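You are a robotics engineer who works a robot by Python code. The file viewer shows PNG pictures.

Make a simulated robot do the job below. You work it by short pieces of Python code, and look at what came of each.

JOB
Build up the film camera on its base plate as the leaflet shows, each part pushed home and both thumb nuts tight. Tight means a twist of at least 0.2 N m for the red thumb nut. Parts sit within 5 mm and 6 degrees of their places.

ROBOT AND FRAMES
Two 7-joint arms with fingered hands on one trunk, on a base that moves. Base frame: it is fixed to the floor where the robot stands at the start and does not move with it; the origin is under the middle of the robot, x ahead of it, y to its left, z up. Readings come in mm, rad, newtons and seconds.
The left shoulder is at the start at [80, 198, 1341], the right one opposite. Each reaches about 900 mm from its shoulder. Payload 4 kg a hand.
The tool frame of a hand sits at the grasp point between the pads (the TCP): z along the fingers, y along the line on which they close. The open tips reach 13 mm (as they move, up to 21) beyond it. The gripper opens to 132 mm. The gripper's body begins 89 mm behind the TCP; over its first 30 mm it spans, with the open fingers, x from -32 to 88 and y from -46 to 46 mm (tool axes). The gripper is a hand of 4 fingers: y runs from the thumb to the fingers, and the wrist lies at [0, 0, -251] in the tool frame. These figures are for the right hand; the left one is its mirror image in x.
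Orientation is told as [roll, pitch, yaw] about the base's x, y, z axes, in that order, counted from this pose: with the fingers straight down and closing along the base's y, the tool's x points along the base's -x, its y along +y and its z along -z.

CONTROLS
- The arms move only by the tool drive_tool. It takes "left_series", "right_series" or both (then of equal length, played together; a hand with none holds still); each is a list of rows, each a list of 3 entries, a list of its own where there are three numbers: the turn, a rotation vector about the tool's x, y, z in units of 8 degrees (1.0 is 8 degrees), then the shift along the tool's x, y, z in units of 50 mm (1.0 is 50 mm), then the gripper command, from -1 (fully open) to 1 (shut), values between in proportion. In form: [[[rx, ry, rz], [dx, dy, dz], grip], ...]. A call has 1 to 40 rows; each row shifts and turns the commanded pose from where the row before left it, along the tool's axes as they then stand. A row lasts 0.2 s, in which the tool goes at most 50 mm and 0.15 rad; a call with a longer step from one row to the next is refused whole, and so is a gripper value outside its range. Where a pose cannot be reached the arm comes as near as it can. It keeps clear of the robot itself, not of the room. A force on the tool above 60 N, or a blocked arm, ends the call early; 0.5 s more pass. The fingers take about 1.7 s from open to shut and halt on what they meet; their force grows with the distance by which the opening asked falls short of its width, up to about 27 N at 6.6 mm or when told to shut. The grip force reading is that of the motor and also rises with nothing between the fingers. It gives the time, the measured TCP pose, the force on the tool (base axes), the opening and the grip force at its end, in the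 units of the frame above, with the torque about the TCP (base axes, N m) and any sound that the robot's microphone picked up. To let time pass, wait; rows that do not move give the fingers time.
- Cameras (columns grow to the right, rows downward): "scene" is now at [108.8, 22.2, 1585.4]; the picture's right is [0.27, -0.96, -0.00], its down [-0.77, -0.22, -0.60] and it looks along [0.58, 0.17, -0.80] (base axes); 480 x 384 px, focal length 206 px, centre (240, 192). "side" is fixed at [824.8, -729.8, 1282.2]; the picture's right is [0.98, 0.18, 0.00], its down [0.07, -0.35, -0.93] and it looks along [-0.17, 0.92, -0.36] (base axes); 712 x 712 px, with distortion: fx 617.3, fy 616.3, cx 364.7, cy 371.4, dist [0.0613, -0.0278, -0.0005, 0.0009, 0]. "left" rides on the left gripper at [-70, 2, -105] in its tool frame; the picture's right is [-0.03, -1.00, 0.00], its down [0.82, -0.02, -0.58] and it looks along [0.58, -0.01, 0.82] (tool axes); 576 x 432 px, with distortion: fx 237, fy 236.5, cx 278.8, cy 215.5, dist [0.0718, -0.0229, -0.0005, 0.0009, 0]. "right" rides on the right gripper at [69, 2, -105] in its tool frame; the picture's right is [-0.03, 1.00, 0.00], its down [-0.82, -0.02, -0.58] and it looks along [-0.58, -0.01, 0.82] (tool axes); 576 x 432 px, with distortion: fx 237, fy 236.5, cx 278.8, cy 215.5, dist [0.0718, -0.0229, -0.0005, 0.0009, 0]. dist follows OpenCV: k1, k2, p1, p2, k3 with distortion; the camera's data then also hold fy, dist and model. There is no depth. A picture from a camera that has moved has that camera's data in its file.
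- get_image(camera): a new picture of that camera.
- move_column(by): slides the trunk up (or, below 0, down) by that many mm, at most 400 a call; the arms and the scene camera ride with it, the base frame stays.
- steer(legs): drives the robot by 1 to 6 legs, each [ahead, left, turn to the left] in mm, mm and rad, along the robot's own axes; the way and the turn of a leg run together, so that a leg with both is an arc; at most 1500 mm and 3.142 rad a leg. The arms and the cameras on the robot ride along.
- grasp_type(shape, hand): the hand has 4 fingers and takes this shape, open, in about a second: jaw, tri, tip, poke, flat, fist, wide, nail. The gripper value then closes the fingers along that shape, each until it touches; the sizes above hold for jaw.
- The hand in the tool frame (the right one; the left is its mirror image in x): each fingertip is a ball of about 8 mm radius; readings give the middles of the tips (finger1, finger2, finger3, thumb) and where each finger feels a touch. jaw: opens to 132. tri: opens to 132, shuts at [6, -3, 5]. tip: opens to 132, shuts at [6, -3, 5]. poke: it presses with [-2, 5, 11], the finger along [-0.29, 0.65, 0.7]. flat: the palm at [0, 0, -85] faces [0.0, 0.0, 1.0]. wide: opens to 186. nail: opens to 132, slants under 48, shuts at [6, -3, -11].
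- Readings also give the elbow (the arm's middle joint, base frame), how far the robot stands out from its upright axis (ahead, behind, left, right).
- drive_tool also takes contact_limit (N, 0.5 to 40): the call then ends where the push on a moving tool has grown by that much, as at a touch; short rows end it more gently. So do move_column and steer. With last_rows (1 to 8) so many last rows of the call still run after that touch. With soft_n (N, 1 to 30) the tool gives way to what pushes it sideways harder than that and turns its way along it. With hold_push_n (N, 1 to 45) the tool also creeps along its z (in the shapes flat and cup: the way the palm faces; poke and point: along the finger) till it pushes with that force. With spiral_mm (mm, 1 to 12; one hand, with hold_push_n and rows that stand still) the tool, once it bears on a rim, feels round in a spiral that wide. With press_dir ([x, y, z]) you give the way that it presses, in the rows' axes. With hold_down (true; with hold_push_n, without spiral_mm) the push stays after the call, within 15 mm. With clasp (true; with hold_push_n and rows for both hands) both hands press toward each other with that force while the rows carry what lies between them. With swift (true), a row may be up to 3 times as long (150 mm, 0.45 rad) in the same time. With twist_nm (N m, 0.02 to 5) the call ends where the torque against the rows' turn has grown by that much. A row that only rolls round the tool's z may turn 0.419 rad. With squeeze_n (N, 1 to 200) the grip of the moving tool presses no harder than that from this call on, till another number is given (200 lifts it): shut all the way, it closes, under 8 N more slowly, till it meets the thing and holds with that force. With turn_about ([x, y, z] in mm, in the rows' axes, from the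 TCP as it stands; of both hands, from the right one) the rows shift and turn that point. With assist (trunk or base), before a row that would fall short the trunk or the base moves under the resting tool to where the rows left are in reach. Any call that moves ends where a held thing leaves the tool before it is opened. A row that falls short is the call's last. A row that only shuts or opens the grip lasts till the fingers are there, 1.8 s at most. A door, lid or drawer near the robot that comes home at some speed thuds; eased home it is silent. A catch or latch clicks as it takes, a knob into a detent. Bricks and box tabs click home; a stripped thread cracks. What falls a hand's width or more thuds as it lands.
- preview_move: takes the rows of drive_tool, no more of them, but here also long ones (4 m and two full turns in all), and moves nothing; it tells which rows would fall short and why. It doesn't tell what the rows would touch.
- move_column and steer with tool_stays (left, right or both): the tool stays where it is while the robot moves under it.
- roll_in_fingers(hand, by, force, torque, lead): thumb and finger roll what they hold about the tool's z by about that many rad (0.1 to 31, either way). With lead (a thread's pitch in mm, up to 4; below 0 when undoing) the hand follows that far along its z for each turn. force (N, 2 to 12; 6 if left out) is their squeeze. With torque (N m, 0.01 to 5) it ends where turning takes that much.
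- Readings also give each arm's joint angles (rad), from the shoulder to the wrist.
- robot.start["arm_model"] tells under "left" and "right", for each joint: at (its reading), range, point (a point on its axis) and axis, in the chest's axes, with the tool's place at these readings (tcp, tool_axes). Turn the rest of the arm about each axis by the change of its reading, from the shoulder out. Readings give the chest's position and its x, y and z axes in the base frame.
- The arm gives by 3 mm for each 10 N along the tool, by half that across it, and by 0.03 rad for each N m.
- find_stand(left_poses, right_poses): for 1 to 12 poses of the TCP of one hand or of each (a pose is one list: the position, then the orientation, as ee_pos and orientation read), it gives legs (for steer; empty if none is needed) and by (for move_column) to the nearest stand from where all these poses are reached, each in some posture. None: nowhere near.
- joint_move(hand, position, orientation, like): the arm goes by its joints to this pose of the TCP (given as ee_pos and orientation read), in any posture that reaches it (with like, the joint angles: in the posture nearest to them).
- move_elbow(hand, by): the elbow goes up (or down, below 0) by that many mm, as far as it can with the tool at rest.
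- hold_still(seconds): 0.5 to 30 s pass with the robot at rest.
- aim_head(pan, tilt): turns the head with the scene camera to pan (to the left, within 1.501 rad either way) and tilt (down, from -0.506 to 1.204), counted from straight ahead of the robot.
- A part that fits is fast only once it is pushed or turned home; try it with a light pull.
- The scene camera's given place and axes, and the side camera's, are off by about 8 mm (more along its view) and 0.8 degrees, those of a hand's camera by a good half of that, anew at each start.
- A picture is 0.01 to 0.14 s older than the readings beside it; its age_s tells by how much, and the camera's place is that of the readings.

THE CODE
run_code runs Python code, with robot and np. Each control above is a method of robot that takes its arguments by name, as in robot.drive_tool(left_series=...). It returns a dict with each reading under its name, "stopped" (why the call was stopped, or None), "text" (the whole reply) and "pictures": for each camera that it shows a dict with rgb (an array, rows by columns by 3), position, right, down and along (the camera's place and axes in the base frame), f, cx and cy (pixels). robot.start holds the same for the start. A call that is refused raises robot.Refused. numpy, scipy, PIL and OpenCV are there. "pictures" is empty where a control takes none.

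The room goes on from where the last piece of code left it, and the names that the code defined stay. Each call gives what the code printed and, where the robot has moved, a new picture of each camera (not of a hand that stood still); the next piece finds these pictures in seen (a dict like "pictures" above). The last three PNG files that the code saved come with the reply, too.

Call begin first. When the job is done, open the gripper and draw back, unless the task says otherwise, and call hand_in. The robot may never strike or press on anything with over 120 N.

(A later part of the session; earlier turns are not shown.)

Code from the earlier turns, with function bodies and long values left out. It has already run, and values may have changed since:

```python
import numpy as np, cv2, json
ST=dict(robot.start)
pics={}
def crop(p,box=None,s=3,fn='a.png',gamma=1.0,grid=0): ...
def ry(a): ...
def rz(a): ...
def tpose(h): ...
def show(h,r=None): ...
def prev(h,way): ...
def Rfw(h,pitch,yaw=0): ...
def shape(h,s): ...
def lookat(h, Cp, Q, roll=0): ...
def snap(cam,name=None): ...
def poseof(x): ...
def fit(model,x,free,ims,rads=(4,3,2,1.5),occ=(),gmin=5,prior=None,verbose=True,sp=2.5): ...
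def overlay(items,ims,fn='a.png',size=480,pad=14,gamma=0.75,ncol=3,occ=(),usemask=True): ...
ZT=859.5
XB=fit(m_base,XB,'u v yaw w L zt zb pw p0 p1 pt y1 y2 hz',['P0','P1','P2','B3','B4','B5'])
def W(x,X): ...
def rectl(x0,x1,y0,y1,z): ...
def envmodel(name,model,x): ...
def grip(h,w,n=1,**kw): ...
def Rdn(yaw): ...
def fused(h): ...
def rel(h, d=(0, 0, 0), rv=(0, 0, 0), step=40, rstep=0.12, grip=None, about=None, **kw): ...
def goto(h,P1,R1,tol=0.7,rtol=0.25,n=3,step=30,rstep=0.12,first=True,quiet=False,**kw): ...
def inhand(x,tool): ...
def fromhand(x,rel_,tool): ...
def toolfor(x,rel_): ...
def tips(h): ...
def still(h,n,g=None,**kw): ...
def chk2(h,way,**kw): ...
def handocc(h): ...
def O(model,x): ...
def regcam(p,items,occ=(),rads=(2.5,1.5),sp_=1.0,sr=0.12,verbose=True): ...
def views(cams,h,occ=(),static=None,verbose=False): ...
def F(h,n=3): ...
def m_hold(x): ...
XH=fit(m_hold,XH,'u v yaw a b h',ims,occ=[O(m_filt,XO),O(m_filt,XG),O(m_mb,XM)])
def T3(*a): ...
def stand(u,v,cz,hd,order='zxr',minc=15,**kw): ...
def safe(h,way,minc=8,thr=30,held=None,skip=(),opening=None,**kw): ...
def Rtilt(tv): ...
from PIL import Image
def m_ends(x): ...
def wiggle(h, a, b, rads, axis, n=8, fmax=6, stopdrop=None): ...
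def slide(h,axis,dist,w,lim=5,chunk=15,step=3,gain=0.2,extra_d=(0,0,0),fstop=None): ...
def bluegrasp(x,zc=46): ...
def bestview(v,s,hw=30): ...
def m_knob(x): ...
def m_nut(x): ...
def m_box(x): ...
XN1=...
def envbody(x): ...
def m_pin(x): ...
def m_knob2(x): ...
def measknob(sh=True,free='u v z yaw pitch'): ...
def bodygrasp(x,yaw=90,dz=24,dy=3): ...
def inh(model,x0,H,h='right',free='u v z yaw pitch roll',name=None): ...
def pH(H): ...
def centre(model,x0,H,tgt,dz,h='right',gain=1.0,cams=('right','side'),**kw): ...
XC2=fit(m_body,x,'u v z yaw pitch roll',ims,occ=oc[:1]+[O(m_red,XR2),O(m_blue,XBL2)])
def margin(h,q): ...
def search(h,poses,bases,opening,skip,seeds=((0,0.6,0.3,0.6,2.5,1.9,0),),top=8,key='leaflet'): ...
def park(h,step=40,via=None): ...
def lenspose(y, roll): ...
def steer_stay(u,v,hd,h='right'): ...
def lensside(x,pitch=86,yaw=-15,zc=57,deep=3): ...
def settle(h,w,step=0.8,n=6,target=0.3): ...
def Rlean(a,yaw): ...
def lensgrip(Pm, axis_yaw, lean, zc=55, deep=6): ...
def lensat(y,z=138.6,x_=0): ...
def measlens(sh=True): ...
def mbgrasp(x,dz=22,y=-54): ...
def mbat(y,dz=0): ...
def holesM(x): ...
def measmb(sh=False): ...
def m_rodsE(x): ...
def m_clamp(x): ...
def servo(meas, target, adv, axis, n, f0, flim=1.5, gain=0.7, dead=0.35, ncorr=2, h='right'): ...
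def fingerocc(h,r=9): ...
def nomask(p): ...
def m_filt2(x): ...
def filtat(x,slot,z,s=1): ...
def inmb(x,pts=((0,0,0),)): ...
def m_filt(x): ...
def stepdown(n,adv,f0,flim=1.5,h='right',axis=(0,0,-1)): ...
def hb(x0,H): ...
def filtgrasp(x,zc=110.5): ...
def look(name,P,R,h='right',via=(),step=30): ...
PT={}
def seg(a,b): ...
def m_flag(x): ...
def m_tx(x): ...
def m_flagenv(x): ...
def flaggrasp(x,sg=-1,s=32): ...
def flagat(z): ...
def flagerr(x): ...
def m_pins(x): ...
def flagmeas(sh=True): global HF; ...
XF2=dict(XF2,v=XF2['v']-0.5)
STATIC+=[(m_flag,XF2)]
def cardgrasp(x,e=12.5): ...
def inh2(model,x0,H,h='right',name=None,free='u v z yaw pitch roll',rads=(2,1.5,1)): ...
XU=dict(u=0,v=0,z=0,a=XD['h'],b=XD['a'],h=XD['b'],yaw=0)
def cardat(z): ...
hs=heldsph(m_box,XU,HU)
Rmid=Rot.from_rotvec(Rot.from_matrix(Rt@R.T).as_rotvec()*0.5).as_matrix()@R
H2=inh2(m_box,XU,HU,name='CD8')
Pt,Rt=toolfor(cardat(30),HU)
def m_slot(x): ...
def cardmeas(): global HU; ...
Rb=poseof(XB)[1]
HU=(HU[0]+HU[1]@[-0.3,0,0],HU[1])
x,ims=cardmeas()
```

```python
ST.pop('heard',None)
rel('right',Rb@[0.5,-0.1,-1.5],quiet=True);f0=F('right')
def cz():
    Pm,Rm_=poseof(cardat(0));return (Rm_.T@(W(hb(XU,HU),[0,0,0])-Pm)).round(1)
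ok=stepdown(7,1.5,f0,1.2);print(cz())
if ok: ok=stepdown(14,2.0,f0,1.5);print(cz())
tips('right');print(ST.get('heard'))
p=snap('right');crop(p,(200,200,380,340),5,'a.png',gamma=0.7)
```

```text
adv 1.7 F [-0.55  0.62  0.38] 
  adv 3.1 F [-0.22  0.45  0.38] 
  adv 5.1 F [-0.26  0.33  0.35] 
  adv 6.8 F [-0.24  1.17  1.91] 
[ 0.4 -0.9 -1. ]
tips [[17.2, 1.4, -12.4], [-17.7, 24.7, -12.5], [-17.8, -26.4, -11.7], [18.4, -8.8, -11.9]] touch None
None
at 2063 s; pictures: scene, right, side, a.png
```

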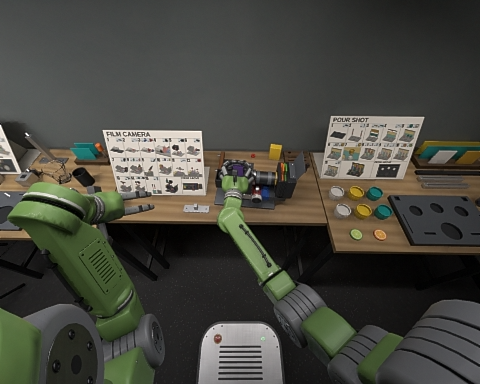

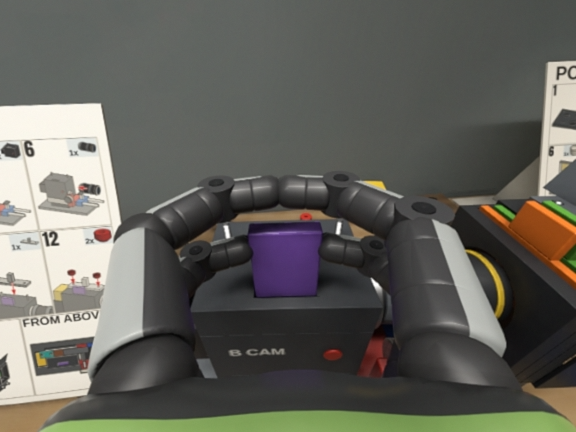

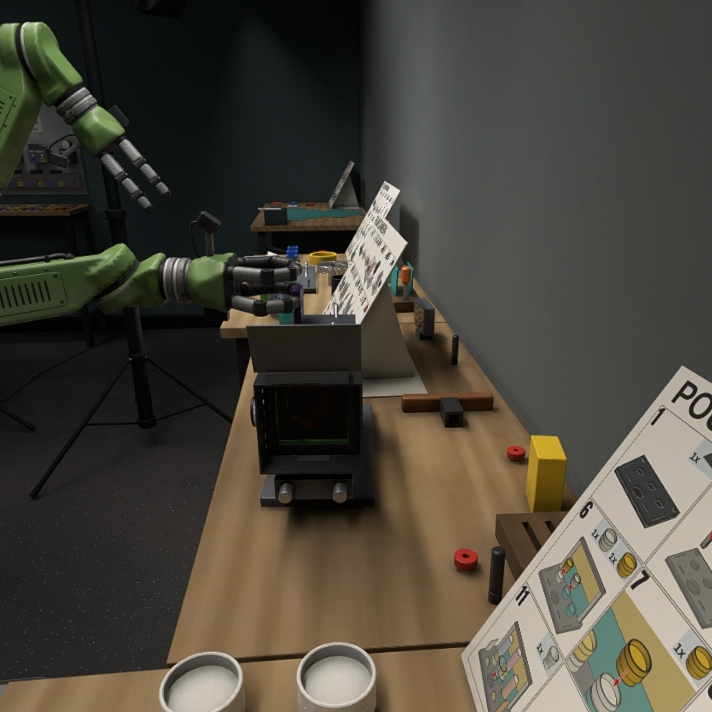

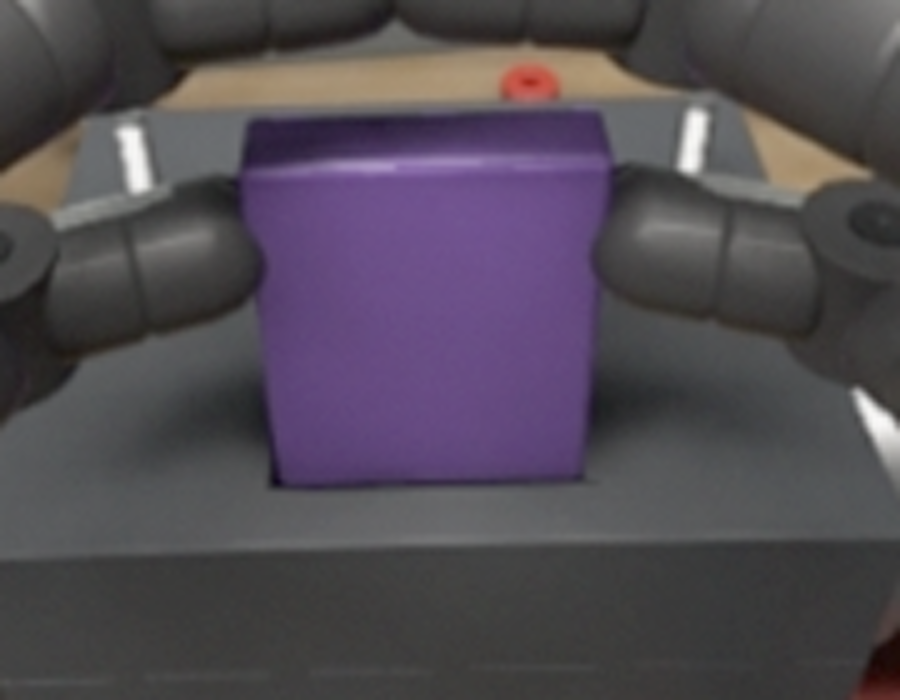

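```python
rel('right',Rb@[0,1.0,0.3],quiet=True);print(F('right')-f0,cz())
ok=stepdown(4,1.5,f0,1.5);print(cz())
if ok: ok=stepdown(14,2.0,f0,1.8);print(cz())
tips('right');print(ST.get('heard'))
p=snap('right');crop(p,(200,200,380,340),5,'a.png',gamma=0.7)
```

```text
[-0.3   0.49  0.46] [-0.3  0.4 -0.4]
  adv 1.5 F [0.07 0.4  0.44] 
  adv 3.3 F [-0.27  0.59  0.41] 
  adv 4.4 F [-0.19  0.54  0.29] 
  adv 4.8 F [-0.11 -0.08  0.44] 
[-0.8 -0.6 -5. ]
  adv 3.8 F [-0.39  0.11  0.36] 
  adv 5.9 F [-0.43  0.24  0.34] 
  adv 6.6 F [-0.3   0.53  0.11] 
  adv 10.1 F [-0.4   0.47  0.57] 
  adv 11.4 F [-0.23  0.13  0.48] 
  adv 13.6 F [-0.04  0.01 -0.08] 
  adv 15.2 F [-0.12  0.41  0.15] 
  adv 18.4 F [-0.55  0.76 -0.11] 
  adv 18.9 F [0.23 0.08 0.31] 
  adv 21.9 F [-0.19  0.26  0.16] 
  adv 22.7 F [-0.04  0.24  0.06] 
  adv 25.2 F [0.97 0.31 3.19] 
[ -0.1  -1.  -29.6]
tips [[17.2, 1.4, -12.4], [-17.7, 24.7, -12.5], [-17.8, -26.4, -11.7], [18.4, -8.8, -11.9]] touch None
None
at 2101 s; pictures: scene, right, side, a.png
```

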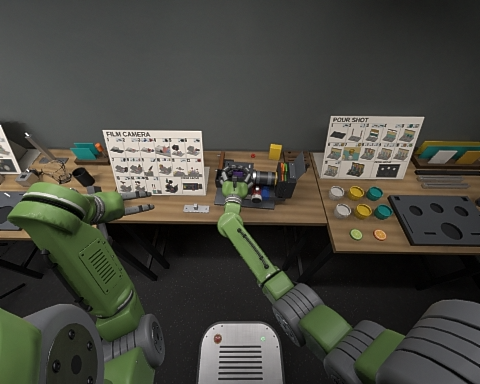

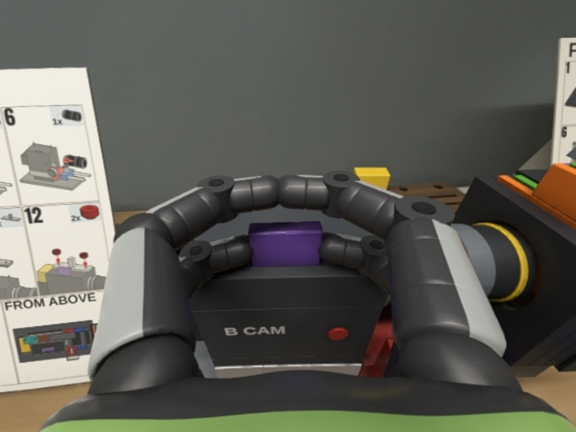

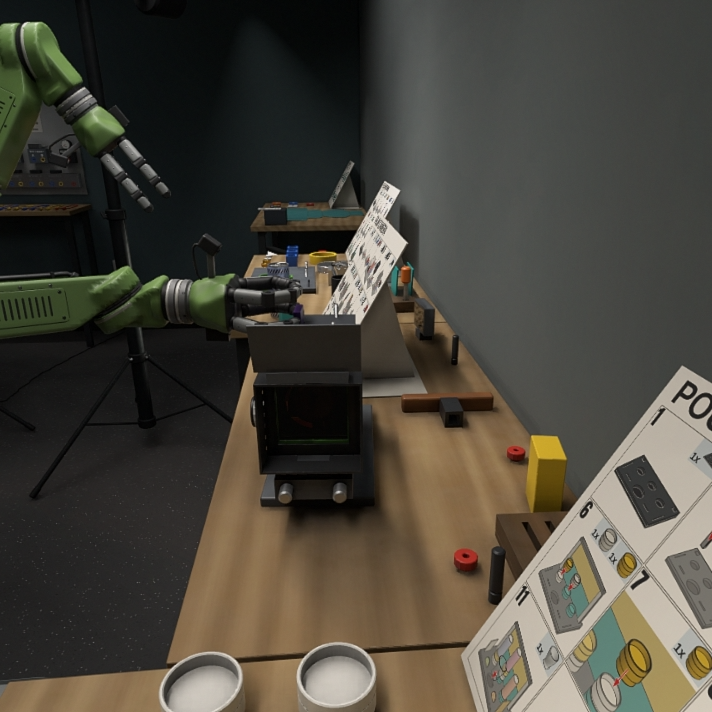

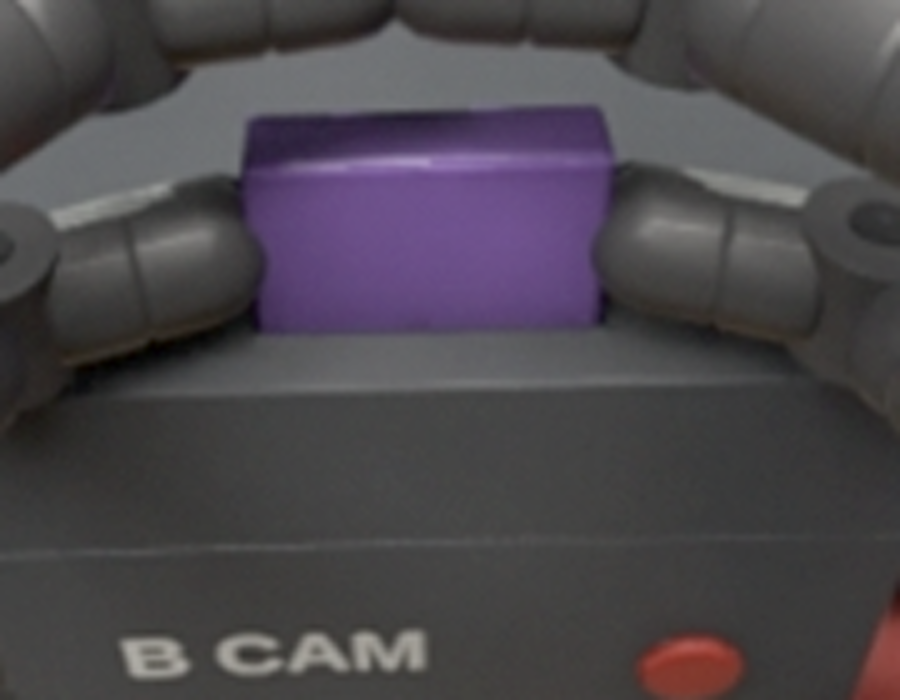

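```python
rel('right',[0,0,1],quiet=True)
grip('right',47.5,n=2,squeeze_n=200,quiet=True);tips('right')
rel('right',[0,0,28],step=5,quiet=True)
grip('right',2,n=2,quiet=True);tips('right')
XU2=cardat(-29)
def cardz():
    ims,oc=views(['right','side'],'right',occ=[O(m_box,XU2)]);nomask(ims[0])
    x=fit(m_box,XU2,'u v z',ims,occ=oc[:1]+[O(*it) for it in STATIC]+[O(m_flagenv,XF2)],rads=(2,1.5,1),prior=dict(u=.5,v=.5,z=3),verbose=False);print('card depth',x['z']-cardat(0)['z']);return x,ims
x,ims=cardz()
P,R=fused('right');top=W(XU2,[0,0,55.2]);print('card top in tool',R.T@(top-P))
goto('right',top-R@[-18-8-2,0,-11],R,n=1,step=3,contact_limit=2)
f0=F('right');ST.pop('heard',None)
for i in range(16):
    r=rel('right',[0,0,-1.0],quiet=True);f=F('right')-f0;print(fused('right')[0][2].round(1),f,ST.get('heard'))
    if f[2]>12.5 or ST.get('heard'): break
tips('right')
rel('right',[0,0,16],step=4,quiet=True)
x,ims=cardz();overlay([(m_box,x)],ims,size=600,pad=25)
```

```text
tips [[17.6, 30.6, -9.9], [-18.2, 32.2, -11.3], [-18.4, -32.2, -10.9], [18.5, -32.6, -9.9]] touch None
tips [[18.0, 4.2, -11.1], [-18.7, 4.8, -10.3], [-18.1, -4.6, -10.2], [18.3, -6.8, -10.9]] touch None
card depth -28.432421339474104
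card top in tool [-32.66   0.    -7.53]
right at [ 581.92 -110.59 1093.88] err [-0.19  0.67 -1.31] [-0.01 -0.   -0.07] F [-0.29  0.08 -0.3 ] q [-0.58 -0.01  0.52  1.06  1.42  0.79 -0.25] chestz 1432.9
1092.7 [ 0.06  0.03 -0.2 ] None
1091.4 [0.19 0.05 0.63] None
1091.1 [0.11 0.35 1.36] None
1090.8 [-0.01 -0.25  3.67] None
1090.6 [-0.25 -0.33  5.73] None
1090.5 [0.   0.48 6.84] None
1090.5 [0.71 0.78 6.92] None
1090.5 [0.28 0.2  8.25] None
1090.4 [-0.3   0.28 10.08] None
1090.4 [-0.48  0.37 11.43] None
1090.2 [-0.36  0.38 13.02] None
tips [[18.0, 4.2, -11.1], [-17.9, 5.1, -11.1], [-18.1, -4.7, -10.9], [17.9, -5.6, -12.0]] touch None
card depth -29.759635590989205
at 2125 s; pictures: scene, right, side, a.png
```

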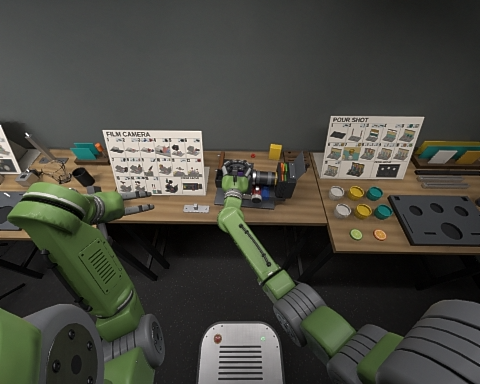

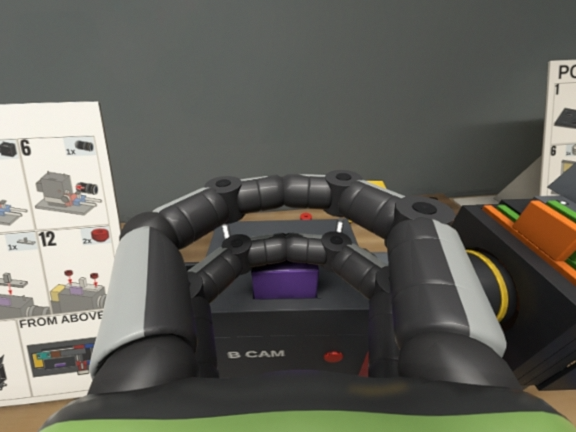

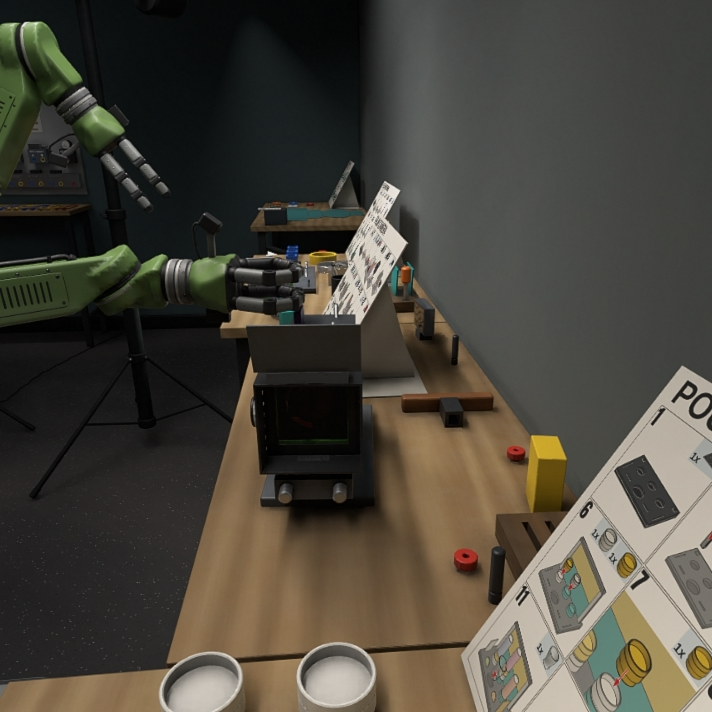

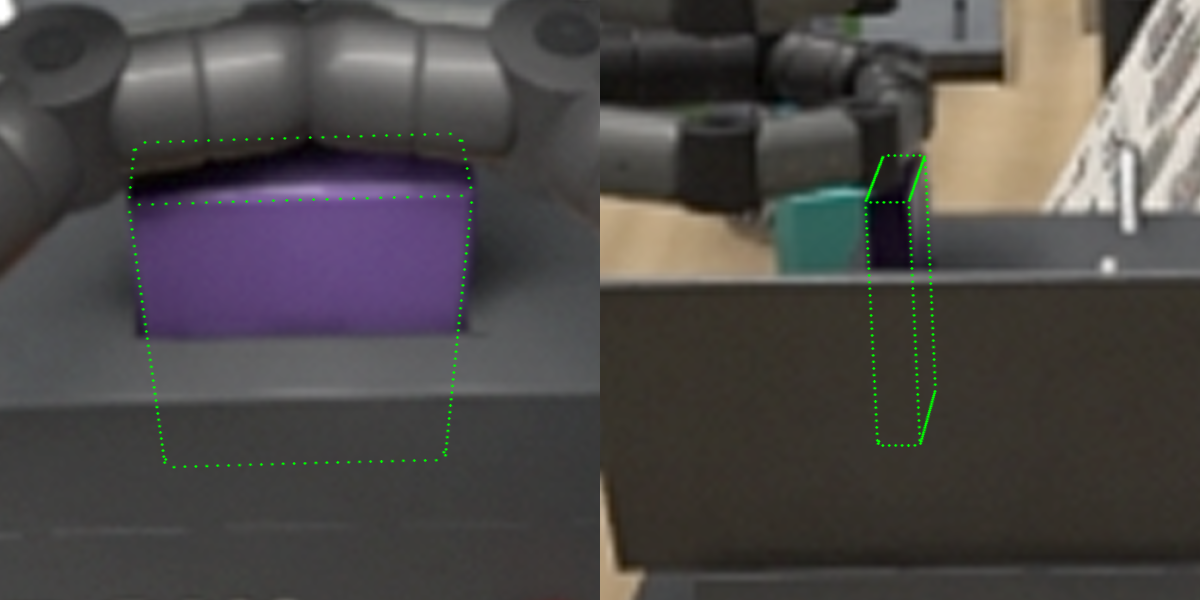

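```python
XU2=cardat(-29.3);envmodel('card',m_box,XU2);STATIC+=[(m_box,XU2)]
P,R=tpose('right')
way=[(P+[-30,0,25],R),([470,-130,1120],Rmid),([440,-260,1100],Rdn(90))]
prev('right',way);safe('right',way,step=25,quiet=True)
shape('right','jaw');grip('right',90,n=1,quiet=True)
way=[([480,-440,1100],Rdn(0)),([520,-460,1120],Rdn(0))]
safe('right',way,step=30,quiet=True)
stand(-60,-215,1430,0,'x');stand(170,-215,1430,0,'x');show('right')
look('BT0',[815,-350,1060],Rdn(0));crop(pics['BT0'],None,2,'a.png',gamma=0.7,grid=20)
```

```text
every row is in reach
right fingertips at the last pose, as now bent (base frame): [[494.0, -147.0, 1111.0], [483.0, -112.0, 1111.0], [493.0, -109.0, 1111.0], [504.0, -144.0, 1112.0]]
check right IKfail [] near {'card': (16, 0, 'finger')} q_end [-0.13  0.    1.25  0.78  1.93  2.77 -1.06]
check right IKfail [] near {'flag': (6, 0, 'finger')} q_end [0.26 0.58 0.64 0.82 1.93 2.77 0.12]
Traceback (most recent call last):
  File "code272", line 7, in <module>
    safe('right',way,step=30,quiet=True)
    ~~~~^^^^^^^^^^^^^^^^^^^^^^^^^^^^^^^^
  File "code85", line 36, in safe
    if f or min([v[0] for v in w.values()]+[99])<minc: raise Stop('check')
                                                       ^^^^^^^^^^^^^^^^^^^
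Stop: check
at 2132 s; pictures: scene, right, side
```

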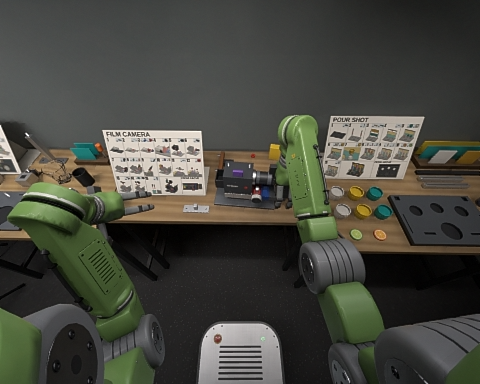

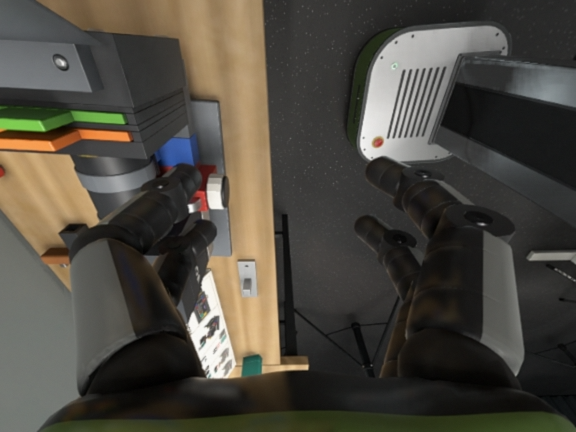

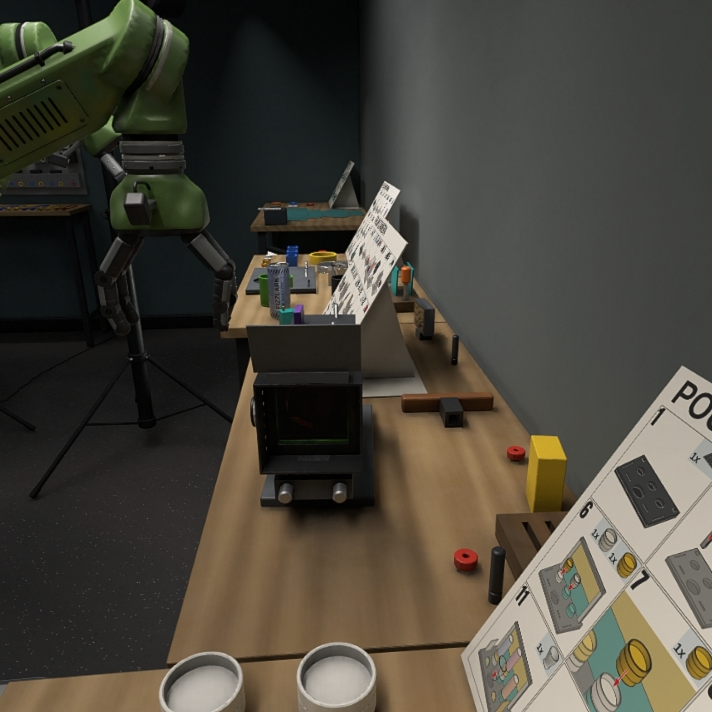

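```python
safe('right',[([440,-260,1130],Rfw('right',10,45)),([520,-260,1175],Rfw('right',25,0))],step=30,quiet=True)
stand(170,-130,1430,0,'x');show('right')
look('BT0',[812,-300,1060],Rdn(0),via=[([800,-280,1110],Rdn(0))]);crop(pics['BT0'],None,2,'a.png',gamma=0.7,grid=20)
```

```text
check right IKfail [] near {} q_end [-0.14  0.28  0.64  1.49  2.    2.61  0.61]
base check {}
stand (array([ 164.14, -130.66,    0.  ]), np.float64(1.2032113697747266)) 1433.0
right T-pos [ 788.13 -255.91 1174.6 ] ori [ -0.06 -24.75  -0.06] F [-0.03  0.63 -0.2 ] M [ 0.02  0.02 -0.02] open 89.6 gf 0.1 q [-0.14  0.1   1.02  1.18  2.17  2.39  0.79] 
check right IKfail [] near {} q_end [-0.02  0.55  0.64  0.67  2.26  2.36  0.73]
at 2141 s; pictures: scene, right, left, side, a.png
```

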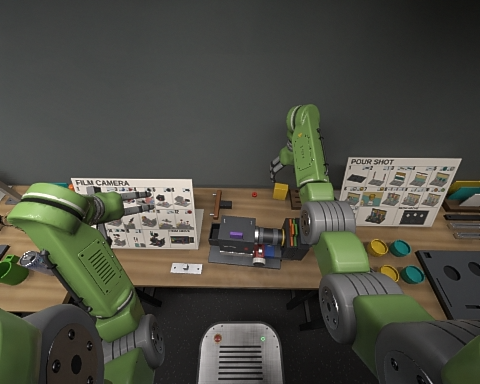

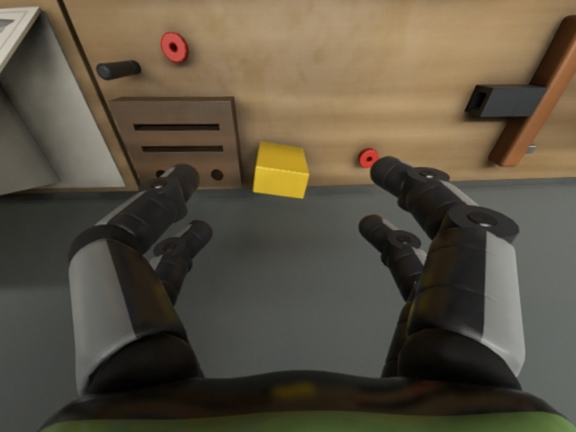

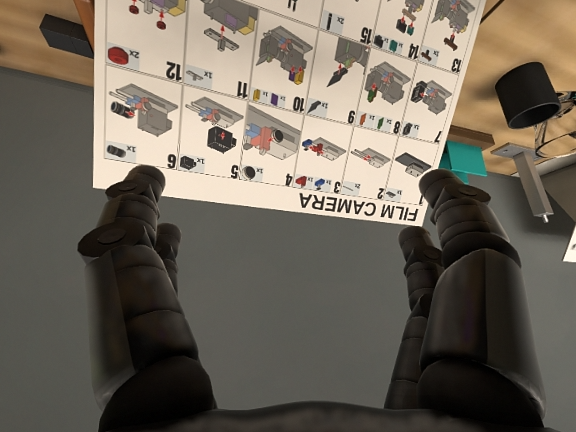

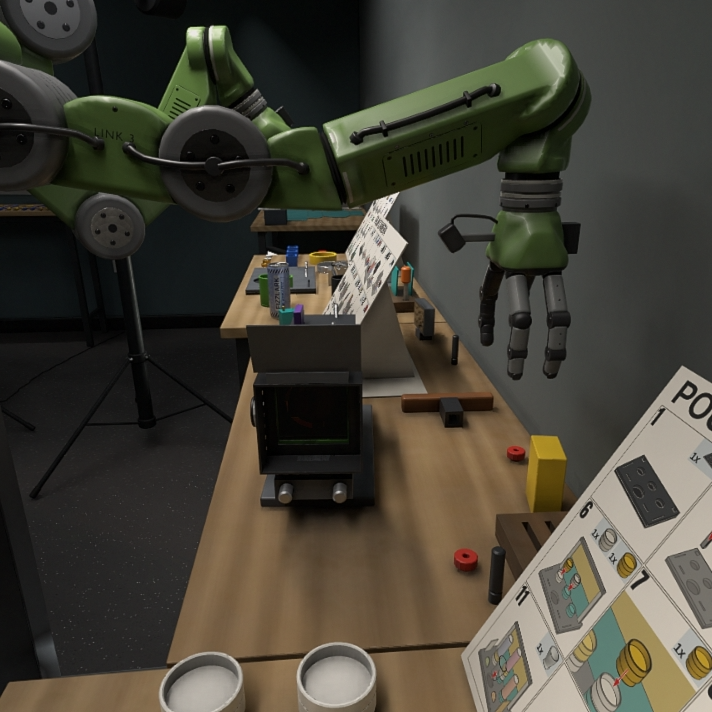

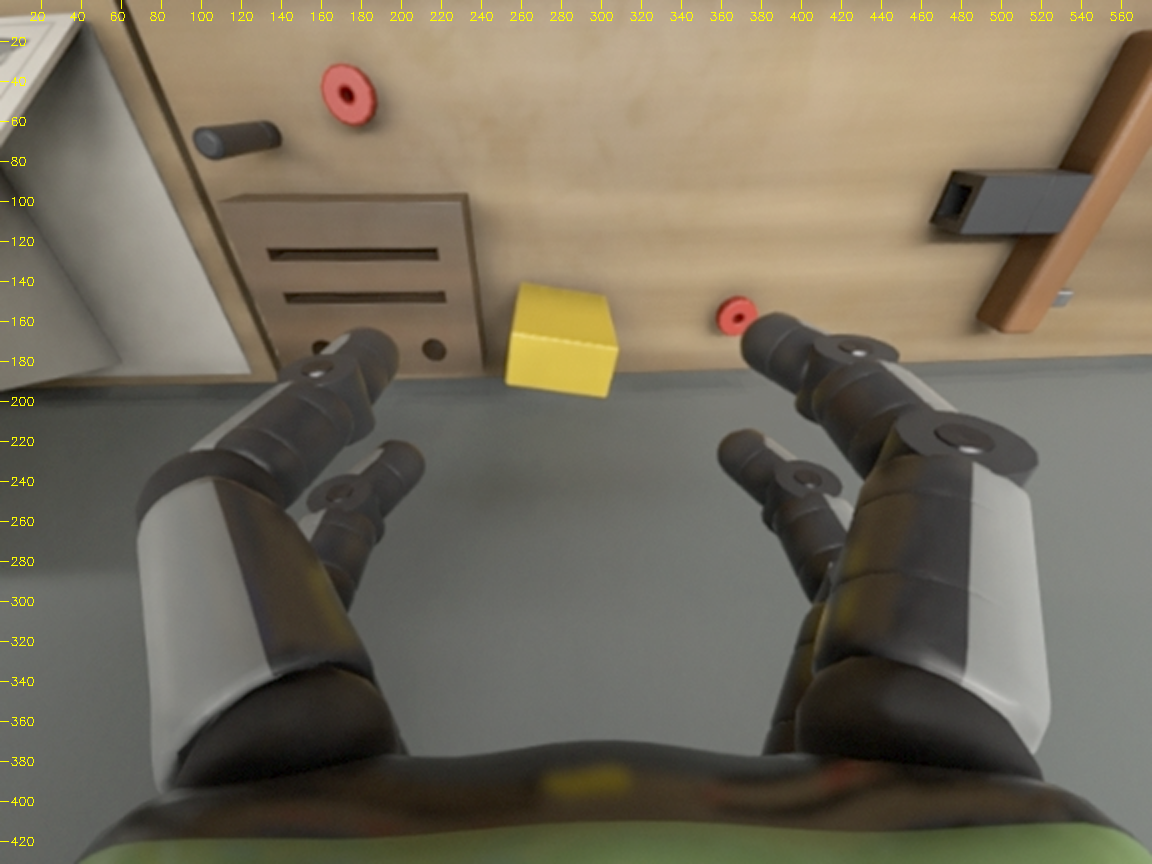

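```python
look('BT1',[812,-215,1000],Rdn(0));look('BT2',[790,-110,1010],Rdn(20));look('BT3',[800,-290,1020],Rdn(-40),via=[([790,-200,1030],Rdn(0))])
pics['BTs']=regcam(snap('side'),STATIC,[handocc('right')])
Image.fromarray(np.vstack([np.hstack([crop(pics[n],(90,40,490,280),2,None,gamma=0.8,grid=20) for n in row]) for row in (('BT0','BT1'),('BT2','BT3'))])).save('a.png')
crop(pics['BTs'],(395,380,595,530),6,'b.png',gamma=0.8,grid=10)
```

```text
check right IKfail [] near {} q_end [-0.18  0.65  0.38  0.69  2.41  2.12  1.03]
check right IKfail [] near {} q_end [-0.36  0.69  0.37  0.64  2.41  2.12  0.87]
check right IKfail [] near {} q_end [-0.04  0.54  0.45  0.85  2.29  2.32  1.48]
reg side [ 0.82  0.82  0.95 -0.03  0.18 -0.08] 1516
at 2149 s; pictures: scene, right, side, a.png, b.png
```

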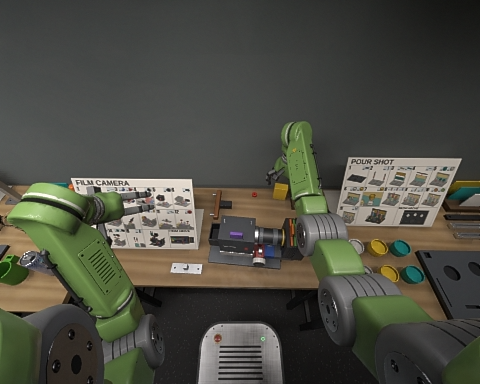

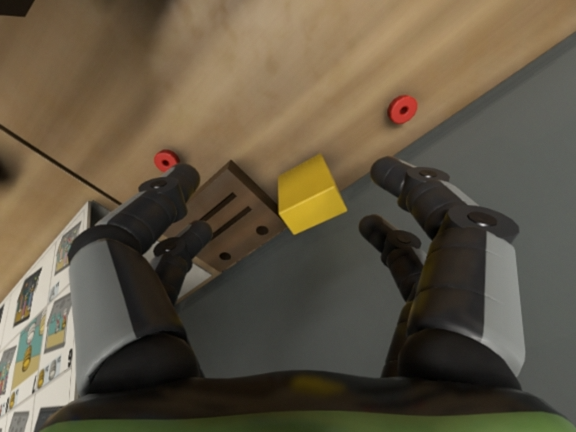

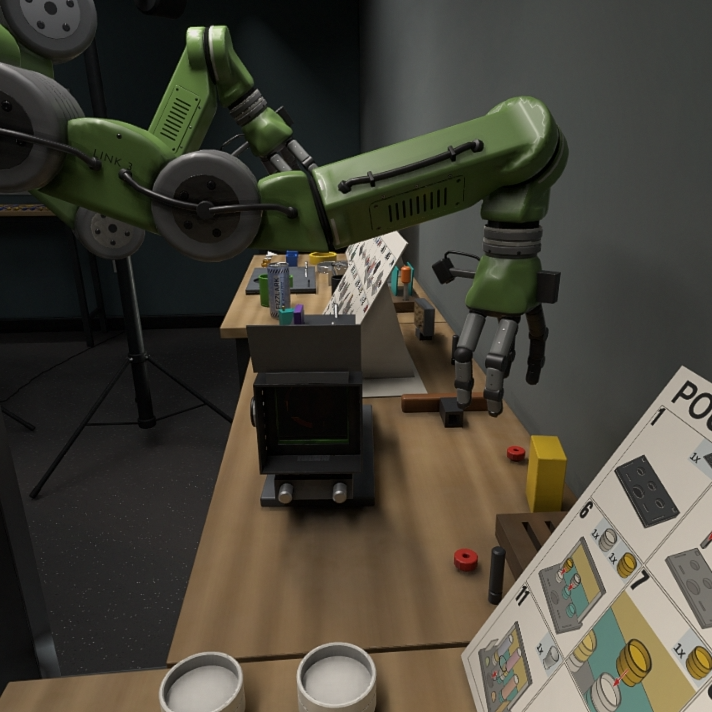

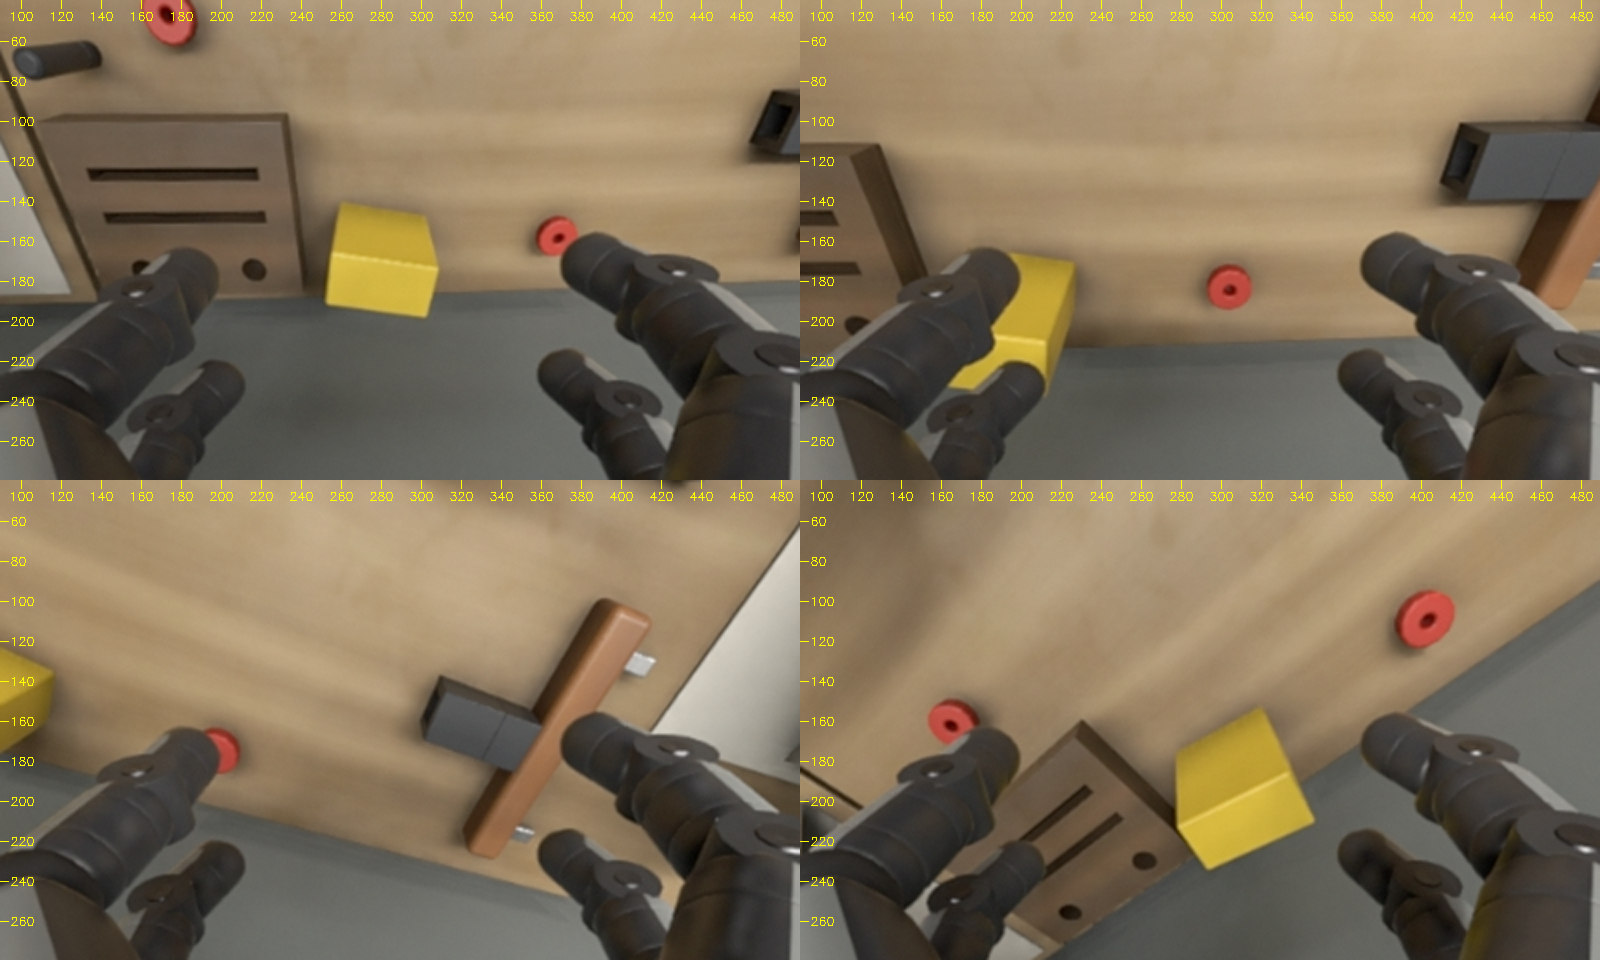

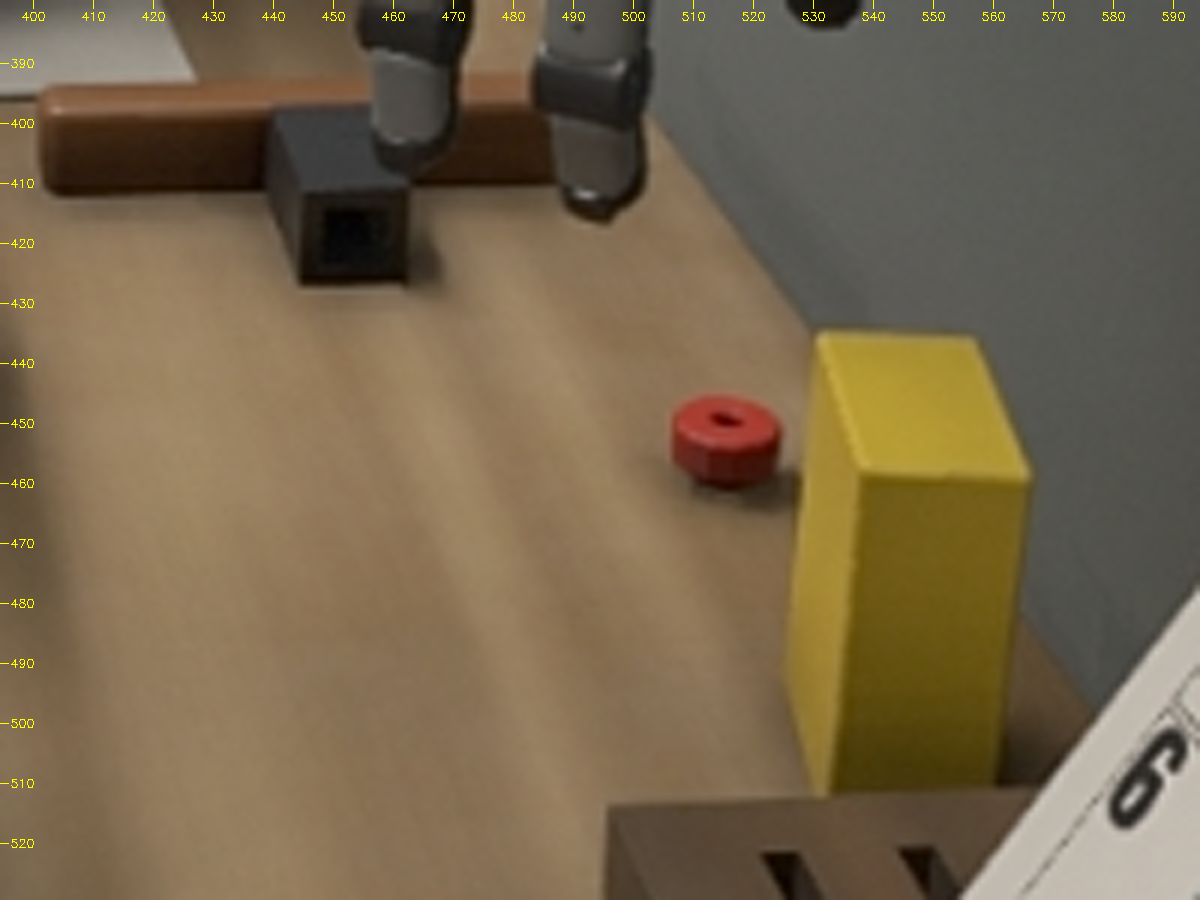

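```python
pts=dict(a=[('BT0',255.5,166.3),('BT3',278,212.5),('BTs',538,458.5)],b=[('BT0',308,173.5),('BT3',333.5,185.5),('BTs',530.5,435.3),('BT1',212,210.5)],c=[('BT0',303,197.5),('BT3',346,210),('BTs',557,435.7)],d=[('BT0',252.3,191),('BT3',293.5,234),('BTs',566.3,458.7)],n=[('BT0',368.5,158.3),('BT1',304,184),('BT3',403.5,109.7),('BTs',515.4,449.3)])
for k,v in pts.items(): X,e=T3(*v);PT[k]=X;print(k,X,e)
c=(PT['a']+PT['b']+PT['c']+PT['d'])/4;e=PT['b']-PT['a']
XY=dict(u=c[0],v=c[1],z=ZT,yaw=np.degrees(np.arctan2(e[1],e[0])),a=np.linalg.norm(e),b=np.linalg.norm(PT['d']-PT['a']),h=c[2]-ZT)
BTs=['BT0','BT1','BT3','BTs']
XY=fit(m_box,XY,'u v yaw a b h',BTs,rads=(2,1.5,1),prior=dict(a=2,b=2,h=2),occ=[O(m_hold,XH)]);envmodel('battery',m_box,XY)
XN2=fit(m_nut,dict(XN1,u=PT['n'][0],v=PT['n'][1]),'u v h r',BTs,rads=(2,1.5,1));envmodel('nut2',m_nut,XN2)
overlay([(m_box,XY)],BTs,'a.png',size=400,ncol=4)
print({k:round(XC2[k],1) for k in('l','bw','bl','b0','b1','iw','i0','i1','z')})
```

```text
a [ 838.38 -328.57  941.07] [1.0, 0.4, 0.7]
b [ 848.8  -273.02  941.44] [1.0, 0.2, 0.8, 0.9]
c [ 878.13 -278.49  942.19] [0.2, 0.5, 0.3]
d [ 867.82 -334.19  942.17] [0.6, 0.6, 0.2]
n [ 862.06 -187.08  875.43] [0.7, 0.5, 0.3, 0.2]
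u=859.0(0.1) v=-303.4(0.1) yaw=78.4(0.3) a=57.9(0.2) b=31.1(0.2) h=81.5(0.3) | n,med: [(165, 0.39), (85, 0.47), (199, 0.3), (174, 0.41)]
u=863.2(0.3) v=-186.3(0.2) h=14.7(0.5) r=11.9(0.1) | n,med: [(42, 0.27), (57, 0.42), (59, 0.32), (60, 0.37)]
{'l': 119.9, 'bw': 33.7, 'bl': 36.1, 'b0': 18.6, 'b1': 72.9, 'iw': 29.7, 'i0': 3.6, 'i1': 35.8, 'z': 929.3}
at 2149 s; pictures: a.png
```

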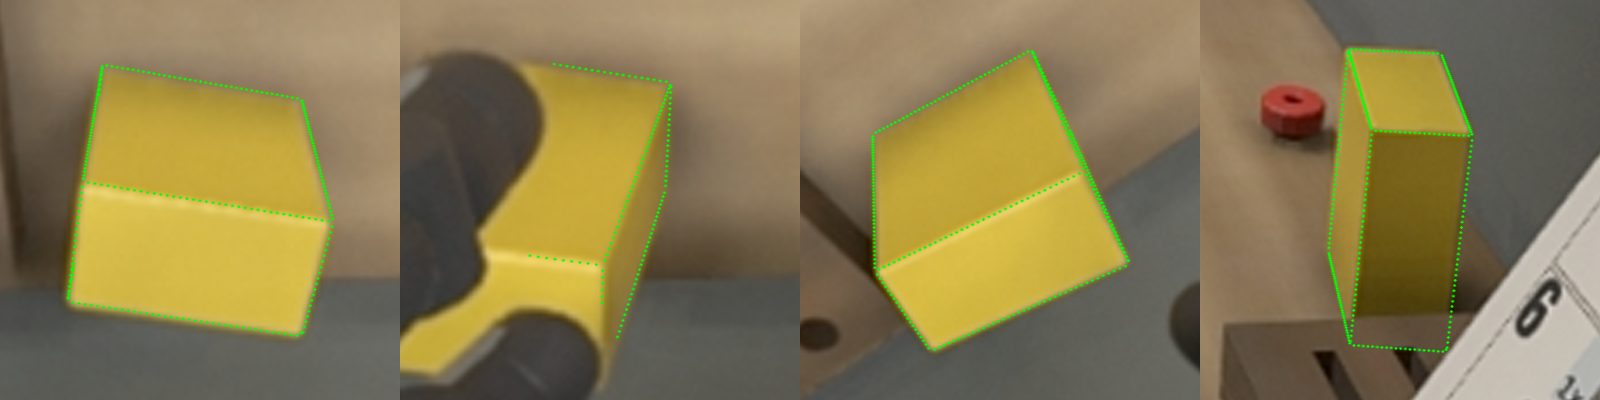

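```python
def batgrasp(x,lean=15,e=14):
    Pm,Rm_=poseof(x);R=Rm_@rz(-90)@ry(-lean)@Rdn(0);return W(x,[0,0,x['h']-e])-R@[-18,0,5],R
def batat(z):
    p_=W(XC2,[0,XC2['l']/2+(XC2['i0']+XC2['i1'])/2,XC2['b1']+z]);return dict(XY,u=p_[0],v=p_[1],z=p_[2],yaw=XC2['yaw'],pitch=0,roll=0)
for lean in (12,18):
    Pg,Rg=batgrasp(XY,lean);print(lean,Pg)
    o=search('right',[(Pg+[0,0,60],Rg),(Pg,Rg)],[(164,-130,1433,0),(170,-60,1433,0),(190,-130,1433,0)],80,('battery',),seeds=(ST['right_joint angles'],),top=3)
    o=search('right',[batgrasp(batat(z),lean) for z in(45,-50)],[(u,v,1430,0) for u in(-60,-20,30) for v in(0,100,200,300)],75,('battery',),seeds=((0,0.6,0.3,0.8,2.3,2.3,2.3),),top=5)
```

```text
12 [ 840.69 -299.67  928.19]
(190, -130, 1433, 0) {'wall': 35, 'holder': 26, 'green': 39, 'flag': 17} 0.32 [-0.08  0.43  0.41  0.99  2.43  1.98  1.19] [-0.08  0.47  0.27  0.92  2.54  1.76  1.3 ]
(164, -130, 1433, 0) {'wall': 35, 'holder': 26, 'flag': 27} 0.28 [-0.07  0.57  0.31  0.88  2.48  1.9   1.23] [-0.07  0.62  0.17  0.8   2.58  1.66  1.35]
(170, -60, 1433, 0) {'wall': 35, 'holder': 26} 0.26 [0.06 0.53 0.35 0.9  2.5  1.91 1.1 ] [0.06 0.58 0.21 0.82 2.6  1.68 1.21]
(-60, 100, 1430, 0) {'leaflet': 35, 'body': 11} 0.3 [-0.23  0.94  0.3   0.6   1.98  2.46  2.43] [-0.23  1.    0.    0.64  2.22  2.11  2.7 ]
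(-60, 200, 1430, 0) {'leaflet': 35, 'body': 11} 0.38 [-0.06  0.83  0.41  0.66  1.95  2.48  2.24] [-0.06  0.87  0.12  0.73  2.18  2.16  2.49]
(-60, 300, 1430, 0) {'leaflet': 35, 'body': 11} 0.45 [0.1  0.85 0.38 0.66 2.01 2.41 2.13] [0.1  0.88 0.12 0.71 2.22 2.09 2.37]
(-20, 300, 1430, 0) {'leaflet': 35, 'body': 11} 0.25 [0.11 0.6  0.63 0.76 1.84 2.61 1.94] [0.11 0.63 0.3  0.92 2.08 2.3  2.21]
(-20, 0, 1430, 0) {'leaflet': 35, 'body': 11} 0.21 [-0.4   0.89  0.35  0.64  1.88  2.59  2.5 ] [-0.41  0.96  0.    0.73  2.15  2.24  2.79]
18 [ 840.67 -299.66  926.24]
(190, -130, 1433, 0) {'wall': 35, 'holder': 23, 'mb': 38, 'orange': 26, 'green': 24, 'flag': 8} 0.31 [-0.09  0.33  0.42  1.1   2.45  1.88  1.25] [-0.09  0.37  0.29  1.03  2.55  1.66  1.36]
(164, -130, 1433, 0) {'wall': 35, 'holder': 23, 'orange': 37, 'green': 36, 'flag': 15} 0.28 [-0.09  0.45  0.34  1.01  2.49  1.81  1.28] [-0.09  0.5   0.21  0.92  2.58  1.59  1.39]
(170, -60, 1433, 0) {'wall': 35, 'holder': 23, 'orange': 33, 'green': 35, 'flag': 38} 0.24 [0.05 0.42 0.37 1.03 2.52 1.82 1.15] [0.05 0.46 0.25 0.95 2.62 1.6  1.25]
(-60, 200, 1430, 0) {'leaflet': 30, 'leafletrib': 36, 'body': 11} 0.41 [-0.11  0.85  0.39  0.62  1.87  2.45  2.27] [-0.11  0.9   0.09  0.68  2.09  2.13  2.55]
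(-60, 300, 1430, 0) {'leaflet': 30, 'leafletrib': 36, 'body': 11} 0.49 [0.06 0.84 0.39 0.65 1.92 2.37 2.17] [0.06 0.88 0.12 0.68 2.13 2.06 2.43]
(-20, 300, 1430, 0) {'leaflet': 30, 'leafletrib': 36, 'body': 11} 0.29 [0.07 0.59 0.62 0.76 1.76 2.57 1.98] [0.07 0.62 0.3  0.9  2.   2.27 2.25]
(-60, 100, 1430, 0) {'leaflet': 30, 'leafletrib': 36, 'body': 11} 0.21 [-0.27  1.    0.25  0.54  1.91  2.42  2.48] [-0.27  1.12 -0.09  0.52  2.17  2.03  2.8 ]
(-20, 200, 1430, 0) {'leaflet': 30, 'leafletrib': 36, 'body': 11} 0.2 [-0.11  0.59  0.66  0.71  1.69  2.66  2.08] [-0.11  0.63  0.29  0.89  1.94  2.36  2.37]
at 2149 s; pictures: none, as the robot has not moved
```

```python
steer_stay(172,-65,0)
grip('right',82,n=1,quiet=True)
Pg,Rg=batgrasp(XY,12)
safe('right',[(Pg+[-5,0,55],Rg)],step=15,quiet=True)
goto('right',Pg+[0,0,35],Rg,n=1,step=8)
p=snap('right','BT4');x=fit(m_box,XY,'u v yaw',[p],rads=(2,1.5,1))
safe('right',[(Pg,Rg)],step=5,quiet=True,minc=5,contact_limit=3);goto('right',Pg,Rg,n=1,first=False)
p=snap('right','BT5');crop(p,(130,100,440,300),4,'a.png',gamma=0.8)
```

```text
base check {}
None (array([175.95, -63.42,   0.  ]), np.float64(0.0)) [ 799.44 -290.24 1016.5 ]
check right IKfail [] near {} q_end [0.05 0.46 0.38 0.95 2.49 1.93 1.09]
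right at [ 841.18 -299.78  963.67] err [-0.49  0.11 -0.48] [ 0.1  -0.43 -0.43] F [-0.14  0.98 -0.2 ] q [0.05 0.5  0.33 0.91 2.52 1.85 1.12] chestz 1433.2
u=860.6(0.2) v=-303.3(0.1) yaw=79.0(0.5) | n,med: [(151, 0.2)]
check right IKfail [] near {'battery': (11, 0, 'finger'), 'holder': (26, 0, 'finger')} q_end [0.05 0.53 0.24 0.86 2.59 1.7  1.2 ]
right at [ 840.89 -299.59  926.62] err [-0.2  -0.07  1.57] [ 0.08 -0.11  0.12] F [-1.17 -0.81 -0.3 ] q [0.05 0.53 0.24 0.86 2.59 1.71 1.2 ] chestz 1433.2
at 2161 s; pictures: scene, right, left, side, a.png
```

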